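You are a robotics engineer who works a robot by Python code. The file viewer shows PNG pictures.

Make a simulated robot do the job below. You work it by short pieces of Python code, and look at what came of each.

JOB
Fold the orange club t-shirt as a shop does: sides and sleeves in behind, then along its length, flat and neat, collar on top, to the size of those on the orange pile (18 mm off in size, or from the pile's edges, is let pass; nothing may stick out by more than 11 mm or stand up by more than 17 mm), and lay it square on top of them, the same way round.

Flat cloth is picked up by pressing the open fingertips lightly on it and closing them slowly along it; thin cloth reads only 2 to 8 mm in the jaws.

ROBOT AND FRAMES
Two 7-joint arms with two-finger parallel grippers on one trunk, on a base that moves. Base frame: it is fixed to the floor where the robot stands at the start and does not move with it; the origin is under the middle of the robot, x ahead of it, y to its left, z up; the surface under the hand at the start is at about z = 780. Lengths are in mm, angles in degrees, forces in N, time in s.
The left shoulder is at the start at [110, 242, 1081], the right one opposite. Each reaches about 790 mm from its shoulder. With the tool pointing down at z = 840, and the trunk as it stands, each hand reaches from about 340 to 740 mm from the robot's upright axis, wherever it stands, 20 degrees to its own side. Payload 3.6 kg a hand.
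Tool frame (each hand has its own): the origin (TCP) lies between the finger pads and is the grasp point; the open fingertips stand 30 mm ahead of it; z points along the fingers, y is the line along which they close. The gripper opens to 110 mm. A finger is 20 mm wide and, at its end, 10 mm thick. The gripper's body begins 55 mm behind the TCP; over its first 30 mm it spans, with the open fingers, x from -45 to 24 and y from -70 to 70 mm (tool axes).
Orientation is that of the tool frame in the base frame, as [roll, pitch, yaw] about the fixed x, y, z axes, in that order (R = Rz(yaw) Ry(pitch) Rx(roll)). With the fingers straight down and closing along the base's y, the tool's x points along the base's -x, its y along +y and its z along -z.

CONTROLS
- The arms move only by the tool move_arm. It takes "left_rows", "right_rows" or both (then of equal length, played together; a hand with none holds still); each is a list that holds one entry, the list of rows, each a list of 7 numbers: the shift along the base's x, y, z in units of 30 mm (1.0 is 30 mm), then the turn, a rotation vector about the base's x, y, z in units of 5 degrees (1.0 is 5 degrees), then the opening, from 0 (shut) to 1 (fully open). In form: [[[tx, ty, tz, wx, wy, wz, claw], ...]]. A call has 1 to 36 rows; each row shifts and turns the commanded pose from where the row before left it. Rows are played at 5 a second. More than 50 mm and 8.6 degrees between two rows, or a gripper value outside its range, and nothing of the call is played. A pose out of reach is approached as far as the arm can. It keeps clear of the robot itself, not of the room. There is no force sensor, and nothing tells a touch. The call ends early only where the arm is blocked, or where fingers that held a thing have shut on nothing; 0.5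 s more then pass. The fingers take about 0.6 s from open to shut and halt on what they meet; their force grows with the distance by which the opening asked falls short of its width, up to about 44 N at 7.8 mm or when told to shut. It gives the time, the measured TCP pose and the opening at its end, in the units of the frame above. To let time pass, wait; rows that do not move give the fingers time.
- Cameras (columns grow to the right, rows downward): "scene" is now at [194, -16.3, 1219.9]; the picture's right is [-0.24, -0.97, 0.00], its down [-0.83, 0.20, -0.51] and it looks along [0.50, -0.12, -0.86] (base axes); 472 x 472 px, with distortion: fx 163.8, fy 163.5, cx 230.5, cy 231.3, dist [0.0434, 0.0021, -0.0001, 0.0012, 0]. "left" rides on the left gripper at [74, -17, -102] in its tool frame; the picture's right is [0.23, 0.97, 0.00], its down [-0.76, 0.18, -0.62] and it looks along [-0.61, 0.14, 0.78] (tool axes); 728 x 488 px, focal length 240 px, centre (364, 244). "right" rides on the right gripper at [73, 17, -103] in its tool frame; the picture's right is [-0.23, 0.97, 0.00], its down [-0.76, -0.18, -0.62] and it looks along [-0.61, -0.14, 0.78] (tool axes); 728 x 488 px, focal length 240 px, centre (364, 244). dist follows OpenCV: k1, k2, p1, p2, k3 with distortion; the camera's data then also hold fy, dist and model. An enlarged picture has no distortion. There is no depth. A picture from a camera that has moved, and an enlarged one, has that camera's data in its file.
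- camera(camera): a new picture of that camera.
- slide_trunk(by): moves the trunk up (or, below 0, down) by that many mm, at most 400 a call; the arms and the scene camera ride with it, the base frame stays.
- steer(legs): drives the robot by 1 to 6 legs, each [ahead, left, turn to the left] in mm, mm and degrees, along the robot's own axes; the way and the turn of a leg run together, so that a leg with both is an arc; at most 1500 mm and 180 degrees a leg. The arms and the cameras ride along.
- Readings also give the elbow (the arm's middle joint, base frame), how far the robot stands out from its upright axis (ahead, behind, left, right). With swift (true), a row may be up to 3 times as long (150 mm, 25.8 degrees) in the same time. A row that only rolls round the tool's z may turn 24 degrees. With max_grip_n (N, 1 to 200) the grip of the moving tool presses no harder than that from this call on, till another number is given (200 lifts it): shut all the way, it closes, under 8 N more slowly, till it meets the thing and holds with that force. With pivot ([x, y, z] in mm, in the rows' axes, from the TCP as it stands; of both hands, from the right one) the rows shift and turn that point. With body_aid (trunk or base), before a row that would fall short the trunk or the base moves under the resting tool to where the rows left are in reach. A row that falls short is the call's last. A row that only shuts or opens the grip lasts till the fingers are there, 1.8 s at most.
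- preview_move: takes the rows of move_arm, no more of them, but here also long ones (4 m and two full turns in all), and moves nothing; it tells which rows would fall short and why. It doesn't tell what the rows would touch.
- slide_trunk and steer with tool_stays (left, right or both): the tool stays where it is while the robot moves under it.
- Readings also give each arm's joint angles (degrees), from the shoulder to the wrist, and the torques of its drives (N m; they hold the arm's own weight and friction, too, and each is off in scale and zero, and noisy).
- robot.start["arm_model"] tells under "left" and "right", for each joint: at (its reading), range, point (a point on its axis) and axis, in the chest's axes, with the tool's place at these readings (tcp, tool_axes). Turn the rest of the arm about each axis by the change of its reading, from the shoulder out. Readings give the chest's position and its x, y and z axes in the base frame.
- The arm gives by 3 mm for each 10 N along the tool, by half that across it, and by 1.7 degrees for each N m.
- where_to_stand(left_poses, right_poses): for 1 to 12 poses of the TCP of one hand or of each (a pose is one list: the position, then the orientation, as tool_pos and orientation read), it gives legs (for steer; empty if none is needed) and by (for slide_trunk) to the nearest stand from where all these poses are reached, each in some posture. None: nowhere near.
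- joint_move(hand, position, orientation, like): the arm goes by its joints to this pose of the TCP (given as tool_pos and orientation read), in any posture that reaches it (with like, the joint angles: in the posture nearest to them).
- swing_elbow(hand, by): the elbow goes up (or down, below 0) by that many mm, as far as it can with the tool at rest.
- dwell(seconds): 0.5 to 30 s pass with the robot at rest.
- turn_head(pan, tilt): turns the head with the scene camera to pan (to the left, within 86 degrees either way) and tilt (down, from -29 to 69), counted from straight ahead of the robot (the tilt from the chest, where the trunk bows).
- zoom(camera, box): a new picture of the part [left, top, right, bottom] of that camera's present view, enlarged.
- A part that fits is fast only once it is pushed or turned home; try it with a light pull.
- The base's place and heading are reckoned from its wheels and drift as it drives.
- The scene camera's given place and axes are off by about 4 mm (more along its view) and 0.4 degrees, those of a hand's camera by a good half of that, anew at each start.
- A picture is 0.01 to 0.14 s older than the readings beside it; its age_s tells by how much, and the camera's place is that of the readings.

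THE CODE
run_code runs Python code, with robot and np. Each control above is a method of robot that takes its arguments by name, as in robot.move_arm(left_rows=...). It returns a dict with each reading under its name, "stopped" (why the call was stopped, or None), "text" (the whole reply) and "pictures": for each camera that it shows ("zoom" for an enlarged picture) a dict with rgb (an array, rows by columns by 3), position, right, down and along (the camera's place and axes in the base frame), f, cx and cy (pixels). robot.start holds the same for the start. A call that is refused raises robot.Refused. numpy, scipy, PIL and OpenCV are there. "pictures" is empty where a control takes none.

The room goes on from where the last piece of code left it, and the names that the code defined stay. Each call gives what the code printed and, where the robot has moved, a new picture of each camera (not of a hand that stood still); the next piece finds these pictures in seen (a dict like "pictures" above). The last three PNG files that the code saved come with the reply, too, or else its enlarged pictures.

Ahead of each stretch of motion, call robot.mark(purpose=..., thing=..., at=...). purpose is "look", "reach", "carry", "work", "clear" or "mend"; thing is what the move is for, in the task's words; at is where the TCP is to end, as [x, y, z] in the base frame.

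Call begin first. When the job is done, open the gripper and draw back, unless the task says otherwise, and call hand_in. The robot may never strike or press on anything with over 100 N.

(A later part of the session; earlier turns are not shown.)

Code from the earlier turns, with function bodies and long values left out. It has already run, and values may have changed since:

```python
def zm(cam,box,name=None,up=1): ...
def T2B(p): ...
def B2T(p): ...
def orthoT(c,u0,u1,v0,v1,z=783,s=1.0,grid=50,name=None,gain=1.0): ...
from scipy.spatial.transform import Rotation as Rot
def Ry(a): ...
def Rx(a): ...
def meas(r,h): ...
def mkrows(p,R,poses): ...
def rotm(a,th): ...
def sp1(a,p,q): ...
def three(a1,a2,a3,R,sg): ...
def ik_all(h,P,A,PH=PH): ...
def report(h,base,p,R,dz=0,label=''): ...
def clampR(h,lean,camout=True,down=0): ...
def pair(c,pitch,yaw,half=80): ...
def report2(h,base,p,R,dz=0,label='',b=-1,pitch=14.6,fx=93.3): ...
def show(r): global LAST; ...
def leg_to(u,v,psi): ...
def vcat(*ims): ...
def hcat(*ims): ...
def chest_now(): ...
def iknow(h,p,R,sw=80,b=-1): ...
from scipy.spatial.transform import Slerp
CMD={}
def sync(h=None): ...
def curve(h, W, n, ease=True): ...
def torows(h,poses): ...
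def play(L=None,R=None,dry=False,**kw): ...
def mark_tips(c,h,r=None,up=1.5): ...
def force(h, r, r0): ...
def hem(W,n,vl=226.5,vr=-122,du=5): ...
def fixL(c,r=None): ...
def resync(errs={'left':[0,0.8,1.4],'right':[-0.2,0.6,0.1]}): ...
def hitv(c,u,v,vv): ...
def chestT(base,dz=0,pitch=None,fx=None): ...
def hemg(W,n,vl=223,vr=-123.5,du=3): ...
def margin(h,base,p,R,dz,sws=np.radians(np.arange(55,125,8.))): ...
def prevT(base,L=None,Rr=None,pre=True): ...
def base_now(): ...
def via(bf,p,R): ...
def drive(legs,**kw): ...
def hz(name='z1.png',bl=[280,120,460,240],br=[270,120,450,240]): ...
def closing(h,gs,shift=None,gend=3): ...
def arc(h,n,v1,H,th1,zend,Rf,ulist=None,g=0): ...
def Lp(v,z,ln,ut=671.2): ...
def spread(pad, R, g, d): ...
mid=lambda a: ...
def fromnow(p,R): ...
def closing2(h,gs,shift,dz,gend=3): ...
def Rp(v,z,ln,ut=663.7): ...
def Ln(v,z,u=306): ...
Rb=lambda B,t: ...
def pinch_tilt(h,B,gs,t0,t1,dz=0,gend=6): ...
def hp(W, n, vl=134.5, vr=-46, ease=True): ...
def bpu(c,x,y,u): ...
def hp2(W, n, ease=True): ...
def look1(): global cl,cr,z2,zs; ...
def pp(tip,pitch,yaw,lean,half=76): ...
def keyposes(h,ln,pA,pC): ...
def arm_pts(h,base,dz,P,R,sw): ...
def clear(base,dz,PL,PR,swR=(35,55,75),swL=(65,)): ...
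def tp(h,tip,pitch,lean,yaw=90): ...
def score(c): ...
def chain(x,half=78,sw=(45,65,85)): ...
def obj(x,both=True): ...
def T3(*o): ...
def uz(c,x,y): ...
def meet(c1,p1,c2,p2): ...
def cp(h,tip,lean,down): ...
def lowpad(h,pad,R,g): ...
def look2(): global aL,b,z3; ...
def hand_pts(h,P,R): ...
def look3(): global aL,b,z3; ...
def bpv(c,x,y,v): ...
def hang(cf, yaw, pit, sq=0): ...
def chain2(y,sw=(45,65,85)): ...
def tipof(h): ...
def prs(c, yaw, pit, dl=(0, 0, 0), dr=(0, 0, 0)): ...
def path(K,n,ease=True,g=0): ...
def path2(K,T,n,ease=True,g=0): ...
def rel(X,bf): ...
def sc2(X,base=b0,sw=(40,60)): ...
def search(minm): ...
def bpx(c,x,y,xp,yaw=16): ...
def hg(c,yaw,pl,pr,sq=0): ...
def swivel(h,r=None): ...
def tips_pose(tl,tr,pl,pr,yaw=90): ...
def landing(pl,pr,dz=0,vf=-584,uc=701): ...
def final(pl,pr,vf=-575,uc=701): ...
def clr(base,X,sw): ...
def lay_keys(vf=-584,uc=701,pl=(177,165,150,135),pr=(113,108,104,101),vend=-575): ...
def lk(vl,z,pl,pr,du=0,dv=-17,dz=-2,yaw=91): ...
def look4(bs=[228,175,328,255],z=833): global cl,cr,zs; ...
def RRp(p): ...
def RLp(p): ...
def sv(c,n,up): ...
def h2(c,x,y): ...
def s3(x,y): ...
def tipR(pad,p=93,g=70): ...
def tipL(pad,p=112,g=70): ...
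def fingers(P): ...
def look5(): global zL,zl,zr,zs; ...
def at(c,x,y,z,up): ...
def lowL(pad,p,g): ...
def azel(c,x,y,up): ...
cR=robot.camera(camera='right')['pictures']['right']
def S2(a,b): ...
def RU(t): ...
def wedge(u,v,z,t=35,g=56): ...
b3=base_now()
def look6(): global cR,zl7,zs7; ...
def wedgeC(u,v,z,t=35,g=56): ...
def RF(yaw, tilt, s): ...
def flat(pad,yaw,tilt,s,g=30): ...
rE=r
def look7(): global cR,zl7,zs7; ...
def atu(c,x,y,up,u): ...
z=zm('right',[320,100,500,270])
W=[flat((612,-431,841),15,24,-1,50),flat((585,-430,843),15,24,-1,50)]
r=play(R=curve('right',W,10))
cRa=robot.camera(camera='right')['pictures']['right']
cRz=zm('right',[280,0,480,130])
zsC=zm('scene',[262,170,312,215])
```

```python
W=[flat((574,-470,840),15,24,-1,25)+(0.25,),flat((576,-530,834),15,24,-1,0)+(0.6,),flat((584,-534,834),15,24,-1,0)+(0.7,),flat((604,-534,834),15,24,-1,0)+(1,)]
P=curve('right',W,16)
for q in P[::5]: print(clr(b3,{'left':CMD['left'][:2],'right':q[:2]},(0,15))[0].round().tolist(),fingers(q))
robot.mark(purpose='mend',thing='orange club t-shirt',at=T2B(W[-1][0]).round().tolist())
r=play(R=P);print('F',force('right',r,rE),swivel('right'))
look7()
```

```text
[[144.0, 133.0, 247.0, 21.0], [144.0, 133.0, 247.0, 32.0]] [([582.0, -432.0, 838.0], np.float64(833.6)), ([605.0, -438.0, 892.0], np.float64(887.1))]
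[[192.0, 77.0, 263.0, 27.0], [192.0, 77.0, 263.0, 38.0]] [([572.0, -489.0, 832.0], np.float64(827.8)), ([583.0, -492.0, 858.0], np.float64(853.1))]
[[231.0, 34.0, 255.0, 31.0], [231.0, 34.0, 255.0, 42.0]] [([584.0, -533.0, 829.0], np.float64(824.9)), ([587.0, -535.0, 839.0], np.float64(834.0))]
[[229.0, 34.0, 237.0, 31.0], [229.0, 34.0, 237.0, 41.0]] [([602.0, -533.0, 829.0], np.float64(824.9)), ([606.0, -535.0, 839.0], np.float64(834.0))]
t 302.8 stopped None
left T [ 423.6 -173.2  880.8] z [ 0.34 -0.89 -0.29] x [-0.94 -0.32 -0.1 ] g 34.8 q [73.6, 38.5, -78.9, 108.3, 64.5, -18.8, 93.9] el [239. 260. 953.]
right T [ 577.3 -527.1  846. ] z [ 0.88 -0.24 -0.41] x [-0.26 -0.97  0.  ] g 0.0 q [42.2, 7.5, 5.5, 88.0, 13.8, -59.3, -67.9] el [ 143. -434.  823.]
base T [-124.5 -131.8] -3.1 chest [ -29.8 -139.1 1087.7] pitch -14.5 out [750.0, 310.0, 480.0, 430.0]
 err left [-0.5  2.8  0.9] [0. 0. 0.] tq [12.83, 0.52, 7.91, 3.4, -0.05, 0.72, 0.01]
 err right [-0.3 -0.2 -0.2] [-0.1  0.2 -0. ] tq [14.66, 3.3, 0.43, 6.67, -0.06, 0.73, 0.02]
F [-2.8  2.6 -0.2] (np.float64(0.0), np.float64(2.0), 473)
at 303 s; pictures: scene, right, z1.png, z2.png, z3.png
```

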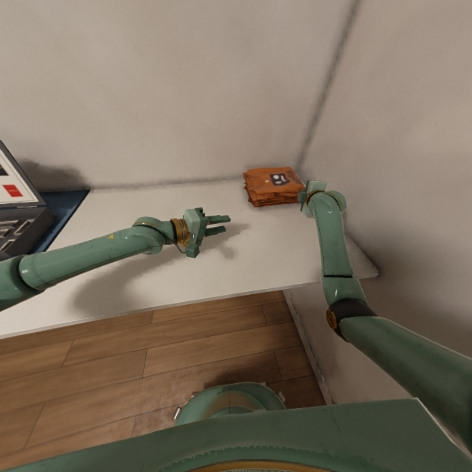

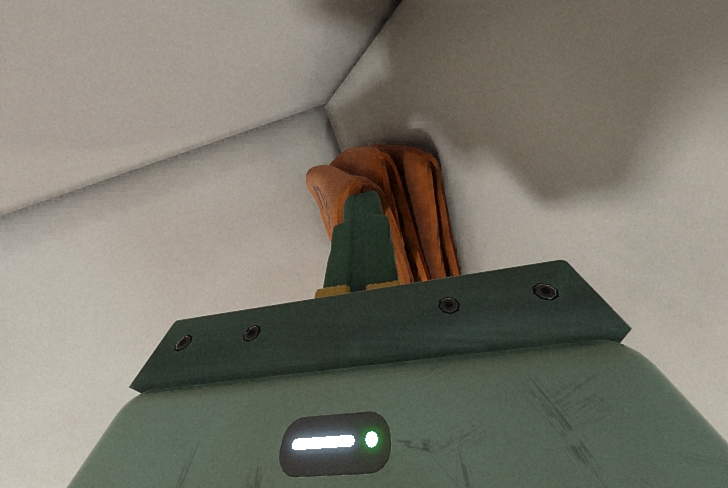

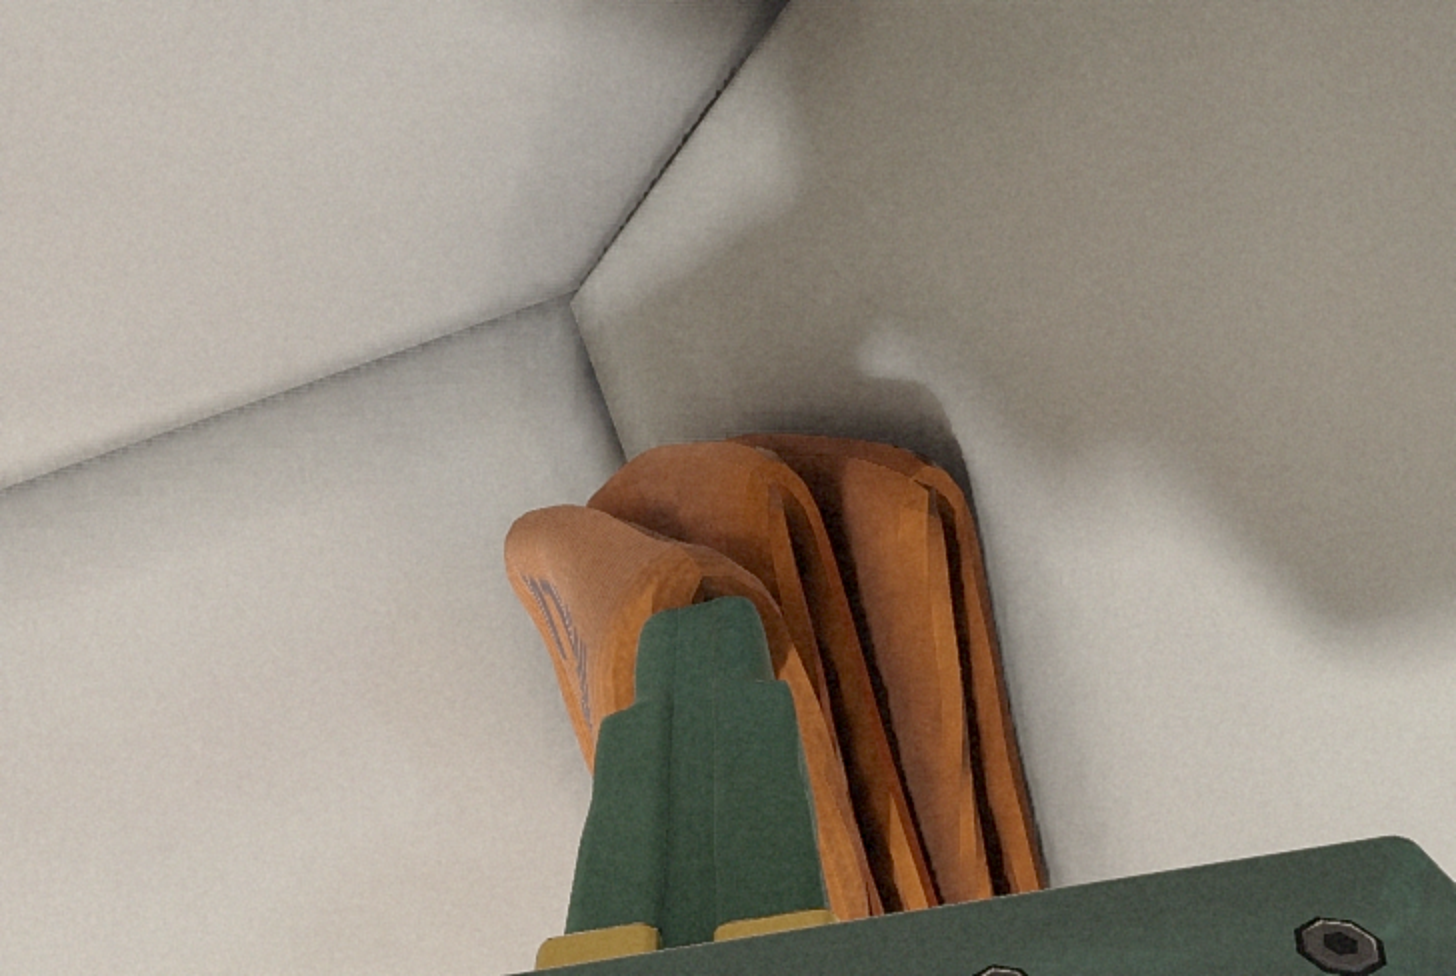

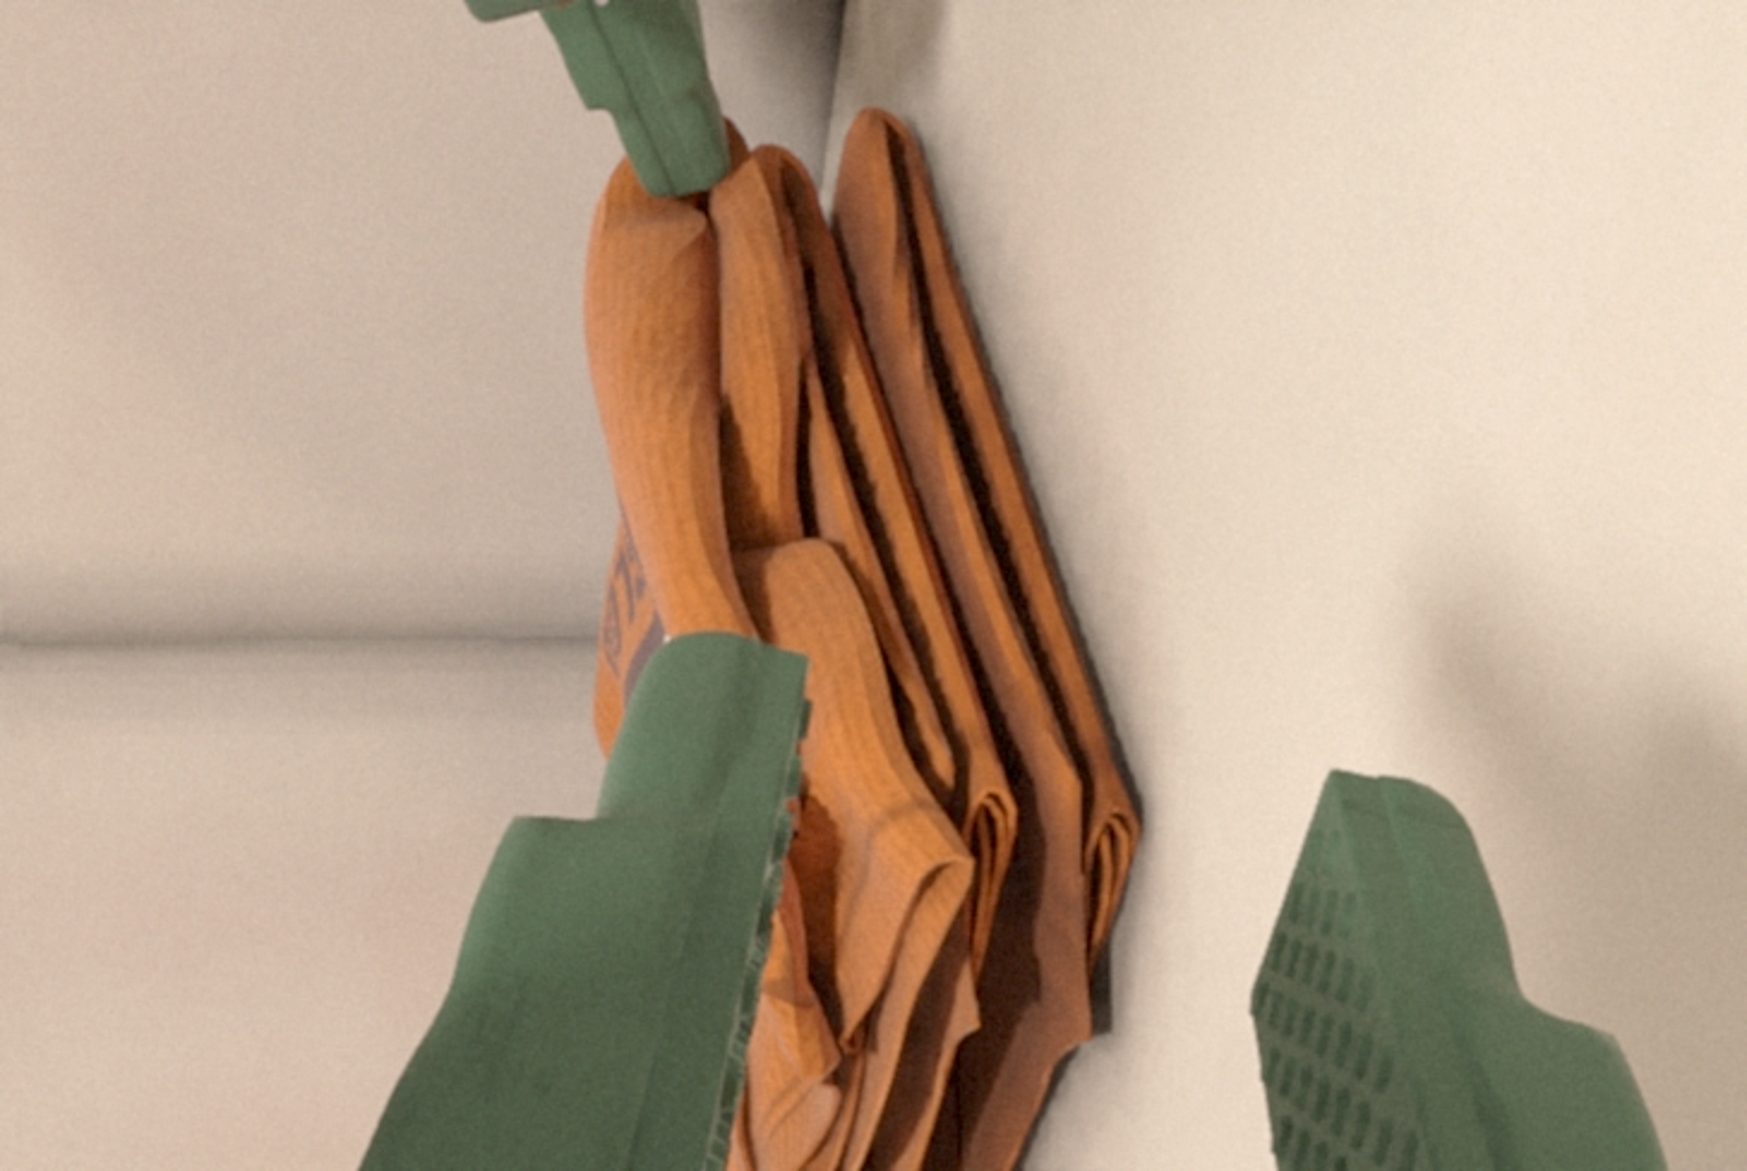

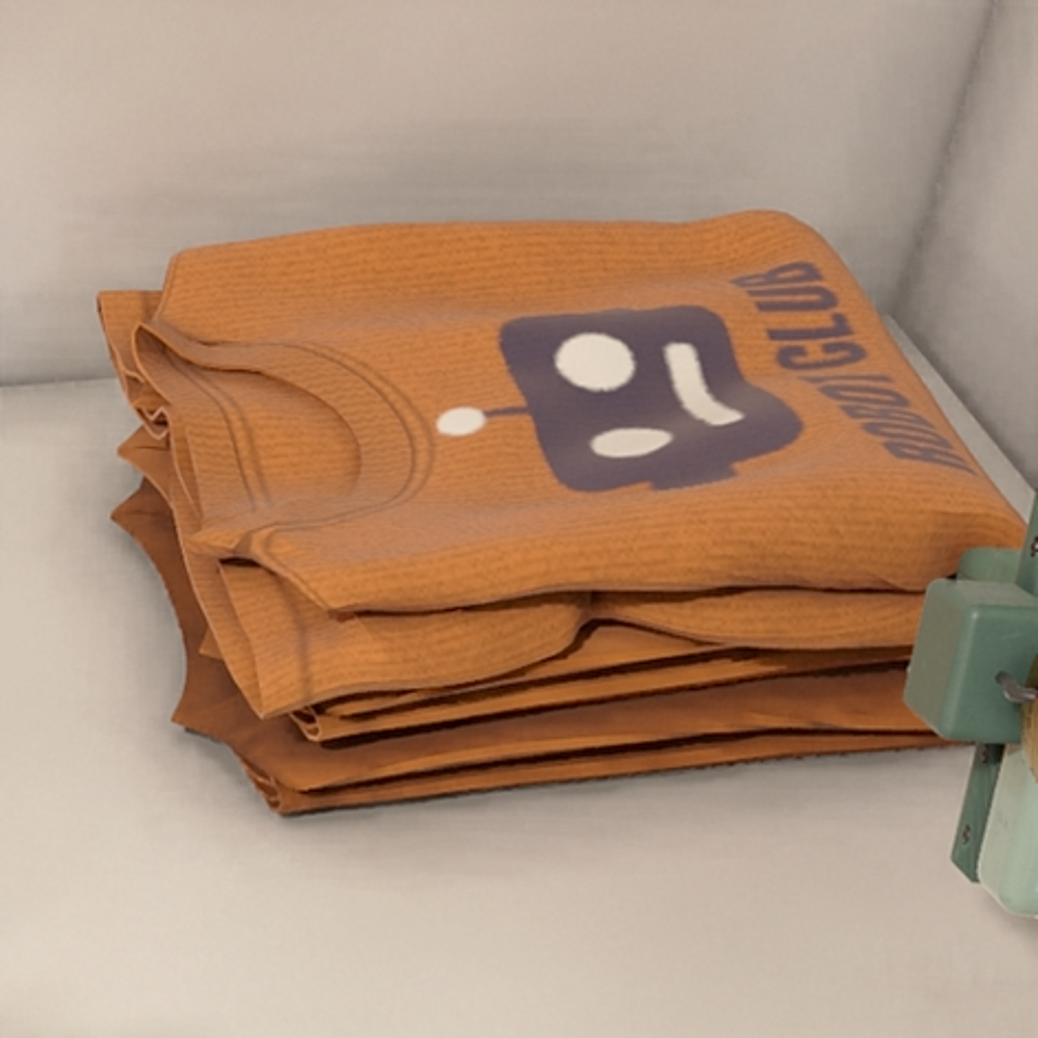

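```python
W=[flat((611,-536,833.5),15,24,-1,0)]
robot.mark(purpose='mend',thing='orange club t-shirt',at=T2B(W[-1][0]).round().tolist())
r=play(R=curve('right',W,3))
z=zm('scene',[236,160,306,215]);sv(z,'z0.png',2.2)
W=[flat((578,-532,836),15,24,-1,0)]
robot.mark(purpose='clear',thing='orange club t-shirt',at=T2B(W[-1][0]).round().tolist())
r=play(R=curve('right',W,7))
look7()
```

```text
t 303.8 stopped None
left T [ 423.6 -173.2  880.8] z [ 0.34 -0.89 -0.29] x [-0.94 -0.32 -0.1 ] g 34.8 q [73.6, 38.5, -78.9, 108.3, 64.5, -18.8, 93.9] el [239. 260. 953.]
right T [ 584.4 -528.9  845.7] z [ 0.88 -0.24 -0.41] x [-0.26 -0.97  0.  ] g 0.0 q [43.5, 7.8, 5.2, 85.8, 13.6, -58.2, -68.0] el [ 148. -436.  827.]
base T [-124.5 -131.8] -3.1 chest [ -29.8 -139.  1087.7] pitch -14.5 out [760.0, 310.0, 480.0, 430.0]
 err left [-0.5  2.8  0.9] [0. 0. 0.] tq [12.73, 0.31, 7.91, 3.46, -0.04, 0.74, 0.01]
 err right [-0.2  0.  -0. ] [-0.1  0.2 -0. ] tq [14.07, 3.28, 0.63, 6.88, 0.0, 0.79, 0.0]
t 305.5 stopped None
left T [ 423.5 -173.2  880.9] z [ 0.34 -0.89 -0.29] x [-0.94 -0.32 -0.1 ] g 34.8 q [73.7, 38.5, -78.8, 108.4, 64.4, -18.9, 94.0] el [240. 260. 953.]
right T [ 550.9 -524.8  848.4] z [ 0.88 -0.24 -0.41] x [-0.26 -0.97  0.  ] g 0.0 q [37.9, 6.7, 7.0, 95.6, 15.6, -63.2, -68.0] el [ 123. -430.  810.]
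base T [-124.5 -131.8] -3.1 chest [ -29.7 -139.1 1087.1] pitch -14.6 out [720.0, 310.0, 480.0, 430.0]
 err left [-0.6  2.8  1. ] [0. 0. 0.] tq [12.59, 0.6, 8.02, 3.46, -0.08, 0.68, 0.0]
 err right [-0.6  0.1  0.2] [-0.1  0.2 -0. ] tq [13.02, 2.41, 0.64, 6.67, -0.05, 0.7, 0.02]
at 306 s; pictures: scene, right, z1.png, z2.png, z3.png
```

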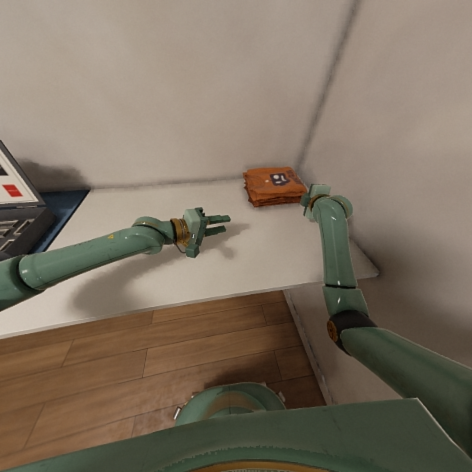

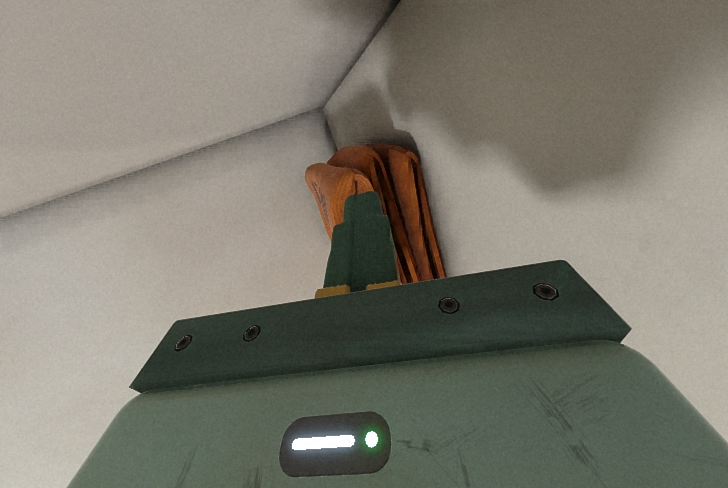

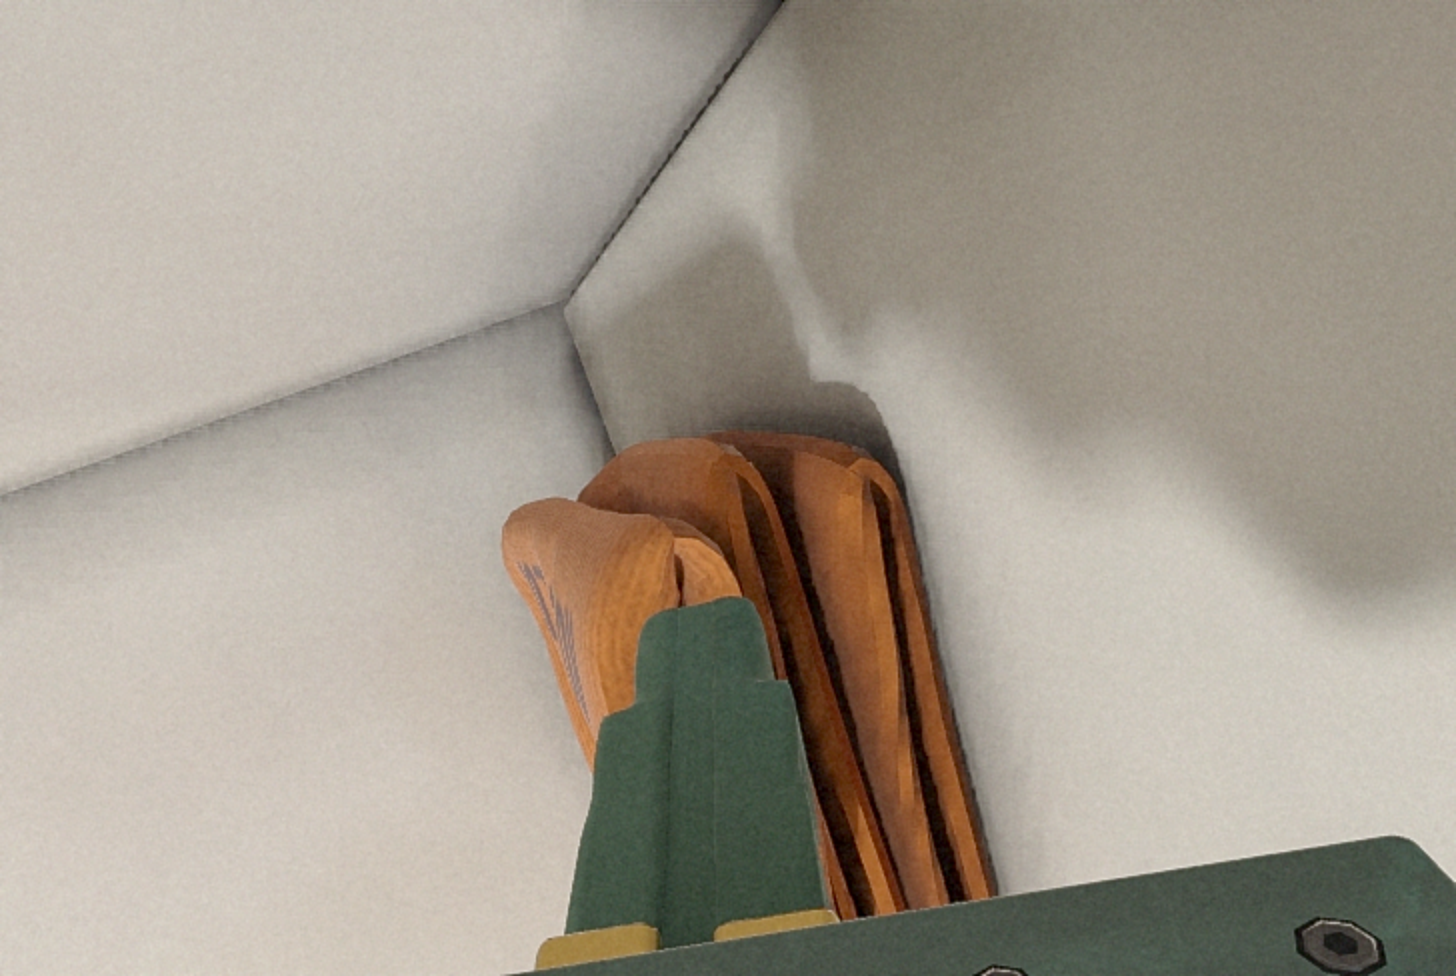

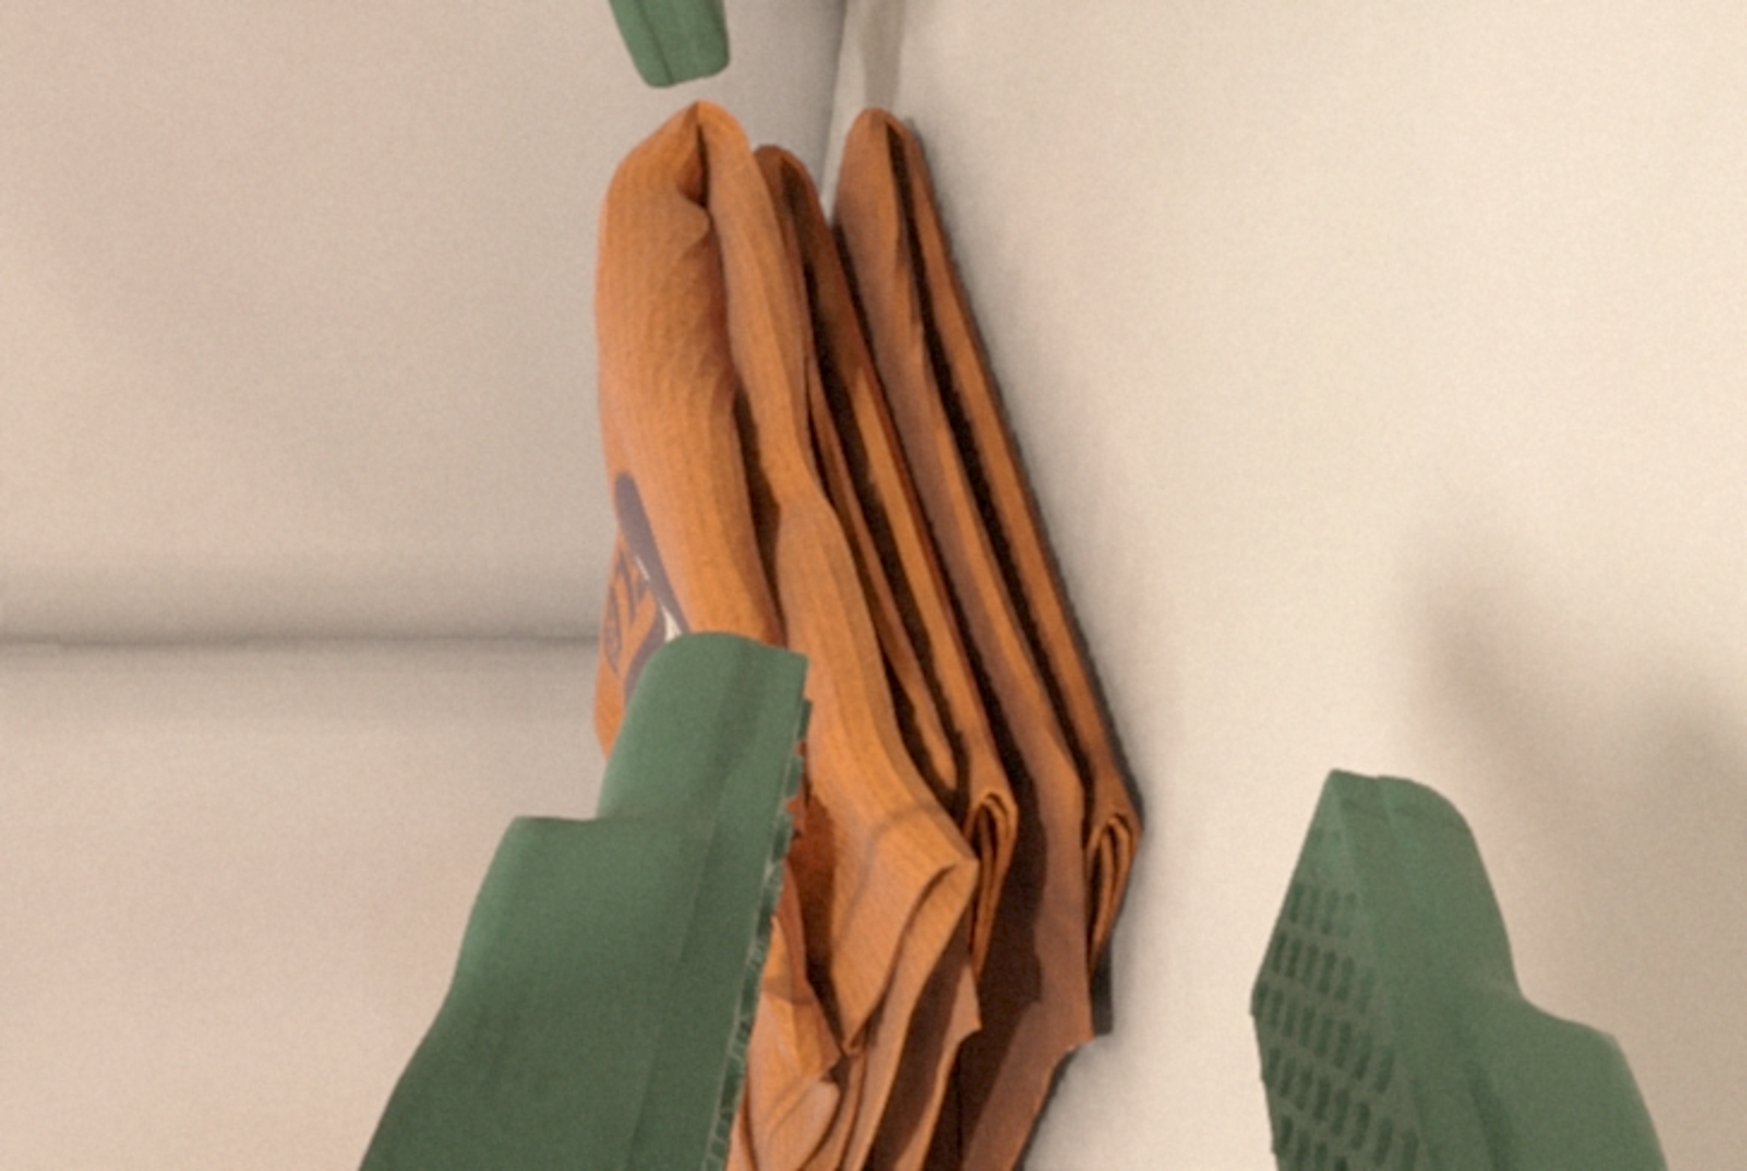

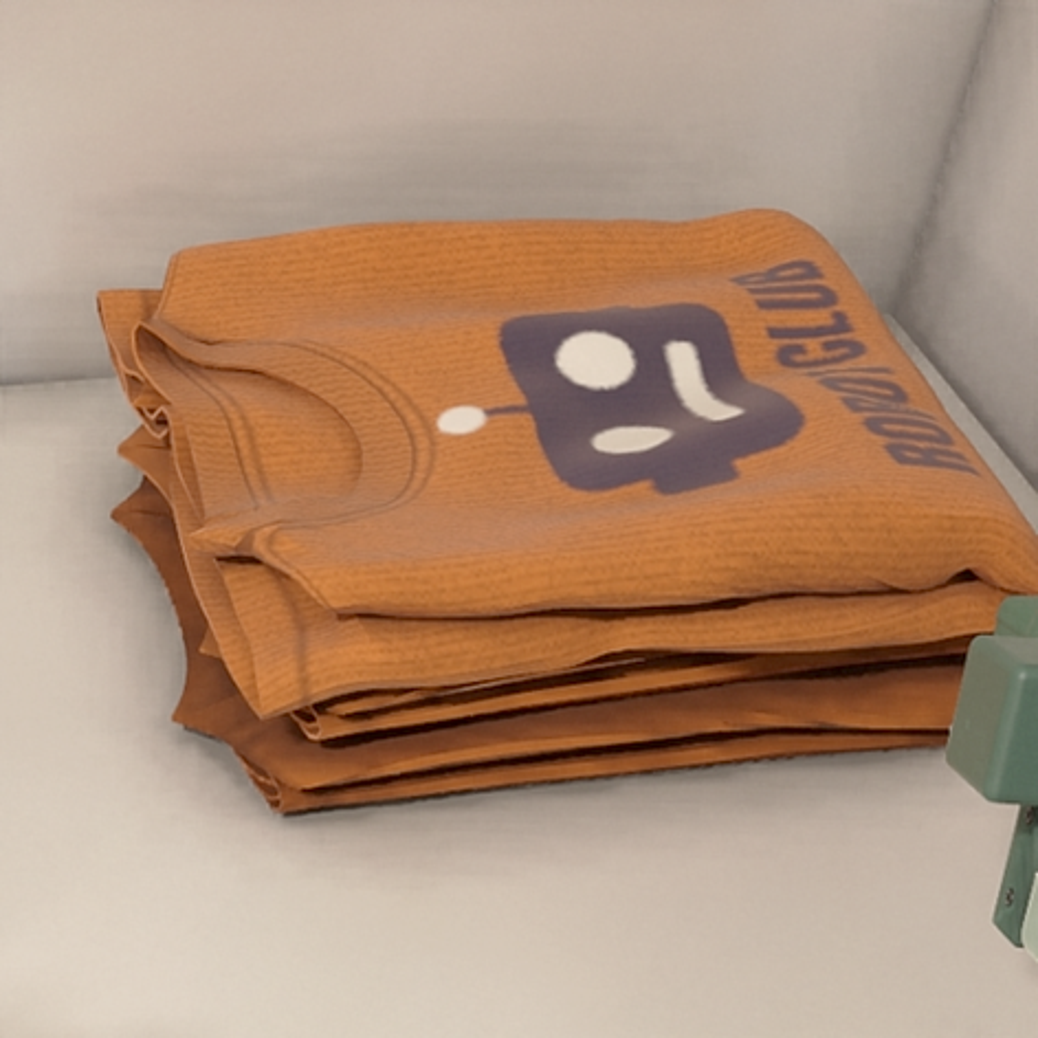

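```python
tg=(np.array([553,-440,905.]),RU(33),1.0)
Rm=Slerp([0,1],Rot.from_matrix([CMD['right'][1],tg[1]]))(0.45).as_matrix()
P=curve('right',[(np.array([535,-480,885.]),Rm,0.4,0.45),tg+(1,)],17)
for q in P[::3]: print(clr(b3,{'left':CMD['left'][:2],'right':q[:2]},(15,35))[0].round().tolist(),fingers(q))
robot.mark(purpose='look',thing='orange club t-shirt',at=T2B(tg[0]).round().tolist())
r=play(R=P);print(swivel('right'))
cR=zm('right',[130,10,600,280]);print(B2T(cR['position']))
orthoT(cR,560,730,-600,-300,z=828,s=4.5,grid=20,gain=1.3,name='z1.png')
zl7=fixL(zm('left',[300,100,390,240]));sv(zl7,'z2.png',2.4)
sv(cR,'z3.png',2)
```

```text
[[231.0, 35.0, 264.0, 42.0], [231.0, 23.0, 264.0, 56.0]] [([575.0, -530.0, 832.0], np.float64(827.4)), ([579.0, -531.0, 842.0], np.float64(837.7))]
[[240.0, 39.0, 274.0, 43.0], [240.0, 15.0, 274.0, 57.0]] [([560.0, -511.0, 840.0], np.float64(833.6)), ([574.0, -505.0, 865.0], np.float64(858.1))]
[[232.0, 52.0, 280.0, 43.0], [232.0, 11.0, 280.0, 58.0]] [([548.0, -498.0, 848.0], np.float64(840.2)), ([572.0, -473.0, 882.0], np.float64(874.3))]
[[220.0, 76.0, 281.0, 43.0], [220.0, 15.0, 281.0, 57.0]] [([544.0, -495.0, 855.0], np.float64(846.9)), ([573.0, -438.0, 890.0], np.float64(881.9))]
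[[205.0, 88.0, 277.0, 41.0], [205.0, 28.0, 277.0, 54.0]] [([551.0, -497.0, 866.0], np.float64(859.3)), ([572.0, -405.0, 889.0], np.float64(882.0))]
[[194.0, 104.0, 265.0, 38.0], [194.0, 48.0, 265.0, 49.0]] [([568.0, -500.0, 879.0], np.float64(873.3)), ([570.0, -382.0, 881.0], np.float64(875.2))]
t 309.4 stopped None
left T [ 423.7 -173.3  880.7] z [ 0.34 -0.89 -0.29] x [-0.94 -0.32 -0.1 ] g 34.8 q [73.6, 38.5, -78.9, 108.3, 64.5, -18.8, 93.9] el [239. 260. 953.]
right T [ 552.3 -440.   904.9] z [ 0.54 -0.   -0.84] x [0.84 0.   0.54] g 108.2 q [65.3, 24.9, -24.6, 86.7, 68.6, -113.8, -124.5] el [ 209. -515.  921.]
base T [-124.5 -131.8] -3.1 chest [ -29.8 -139.1 1087.7] pitch -14.5 out [720.0, 310.0, 480.0, 440.0]
 err left [-0.5  2.8  0.8] [0. 0. 0.] tq [13.03, 0.83, 7.9, 3.42, 0.0, 0.76, -0.03]
 err right [-0.7  0.  -0.1] [-0.1  0.1  0. ] tq [15.8, 2.57, 4.49, 4.89, -0.16, 0.36, 0.06]
(np.float64(32.0), np.float64(1.0), 478)
[ 557.72816655 -456.94229639 1029.8       ]
at 309 s; pictures: scene, right, z1.png, z2.png, z3.png
```

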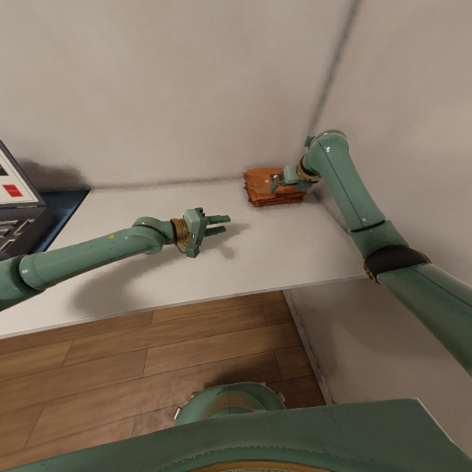

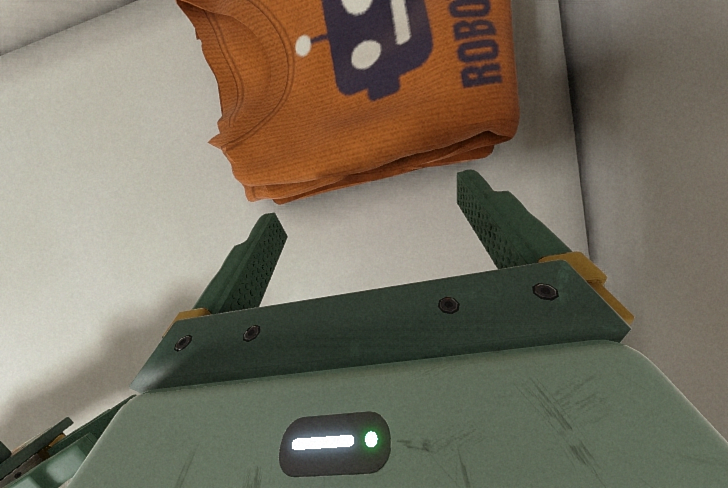

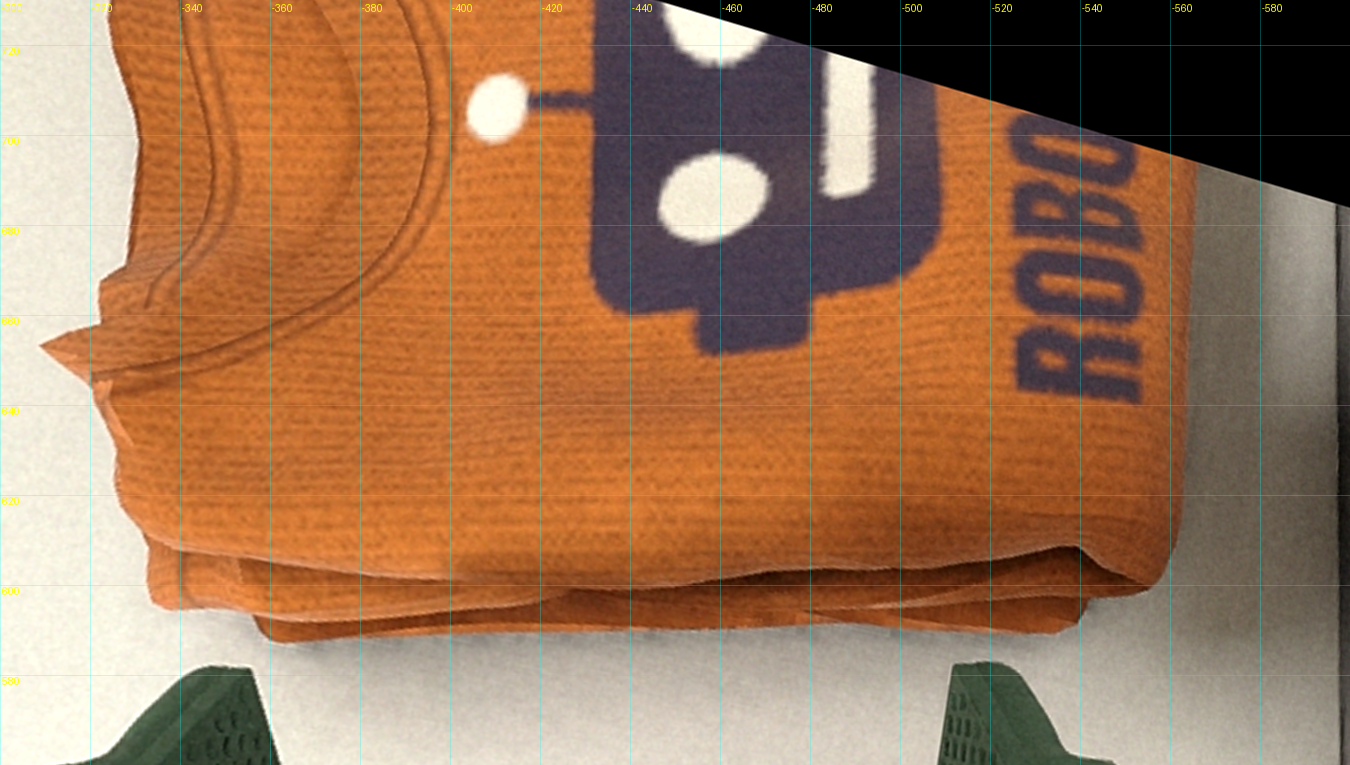

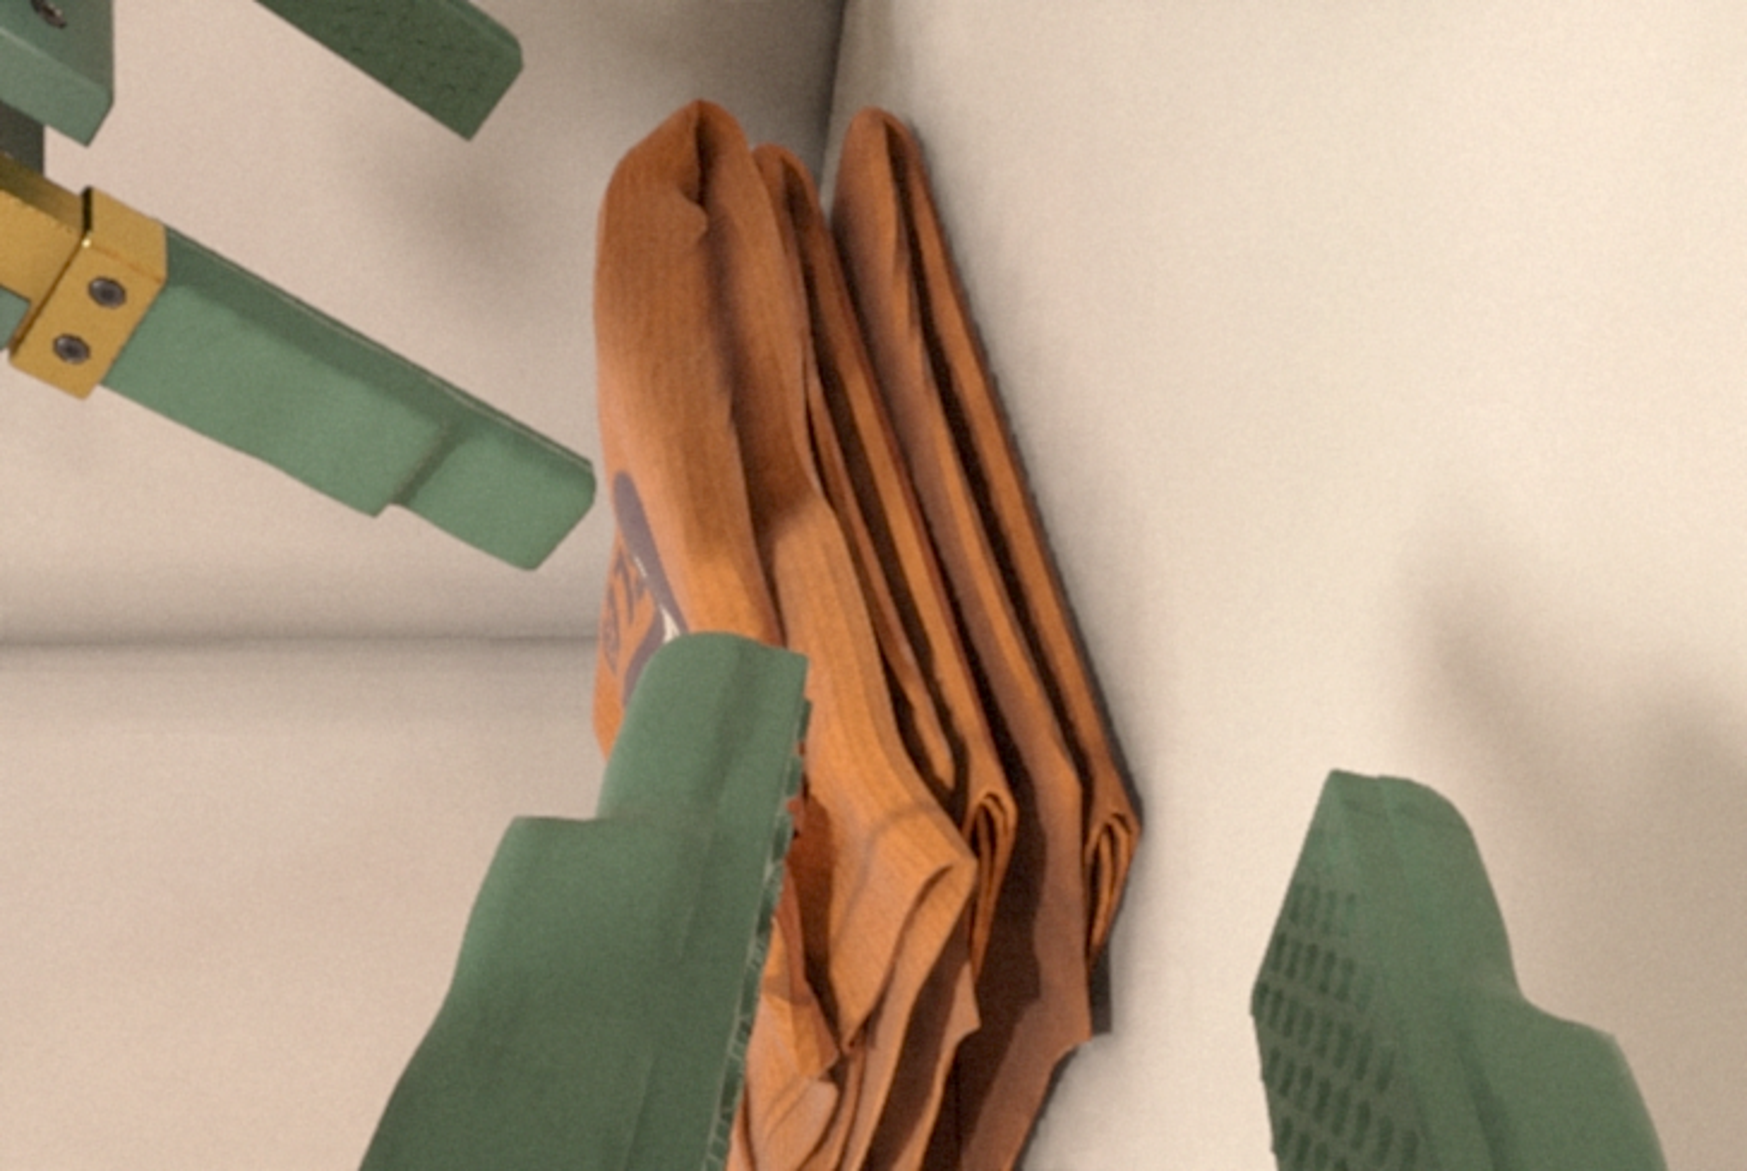

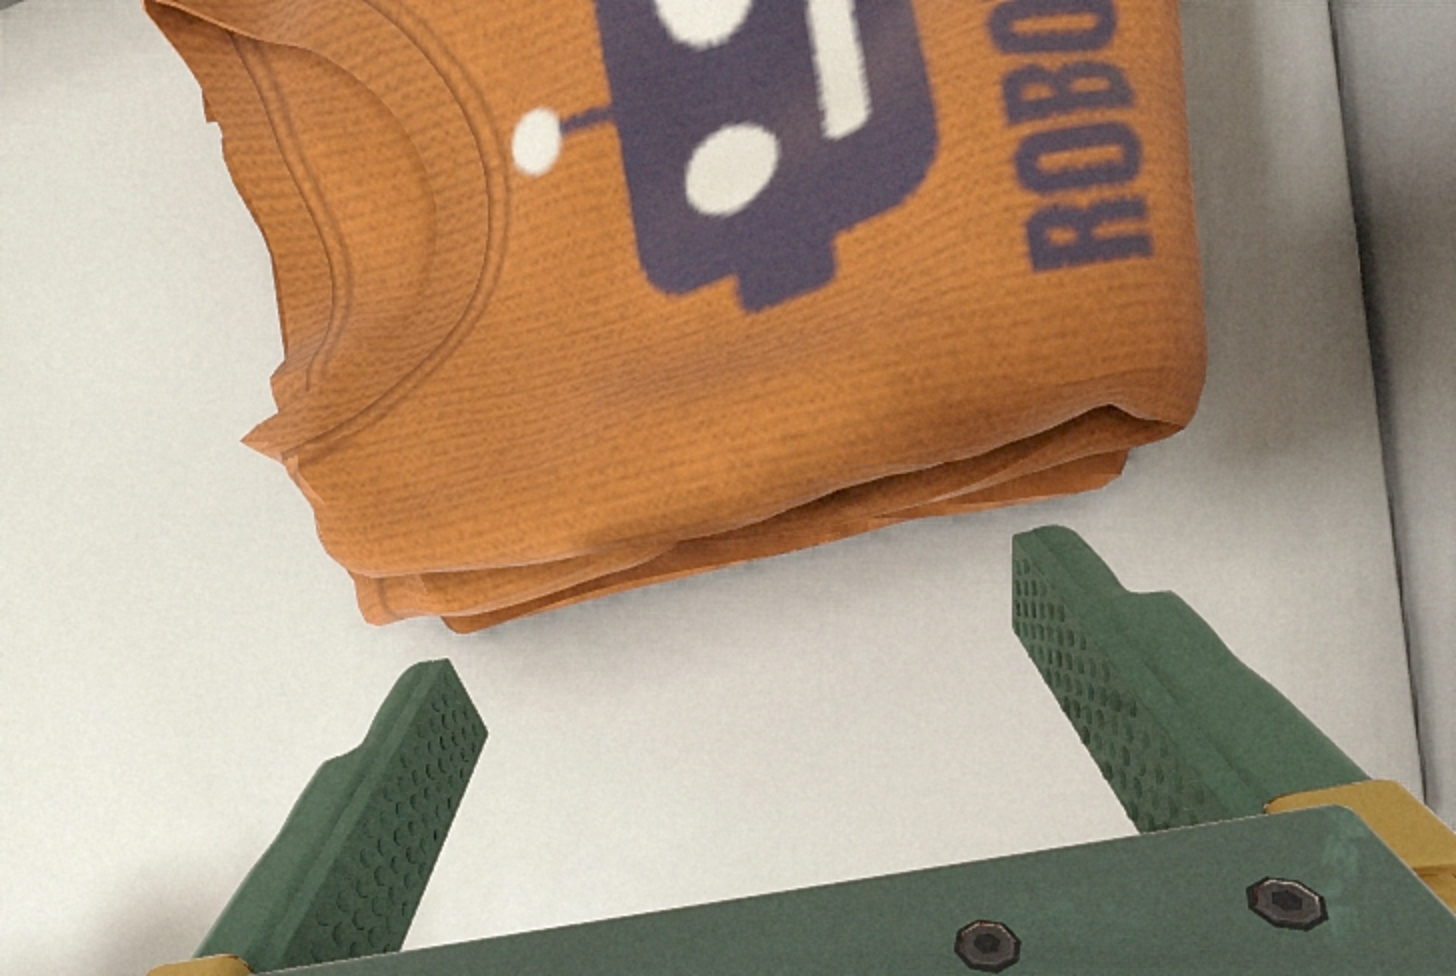

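```python
zl8=fixL(zm('left',[305,105,365,200]));sv(zl8,'z1.png',2.6)
zs8=zm('scene',[240,160,308,212]);sv(zs8,'z2.png',2.5)
cR2=zm('right',[170,0,540,200]);sv(cR2,'z3.png',2)
print(B2T(zl8['position']))
```

```text
[ 324.67173844 -108.28469088  920.79659875]
at 309 s; pictures: z1.png, z2.png, z3.png
```

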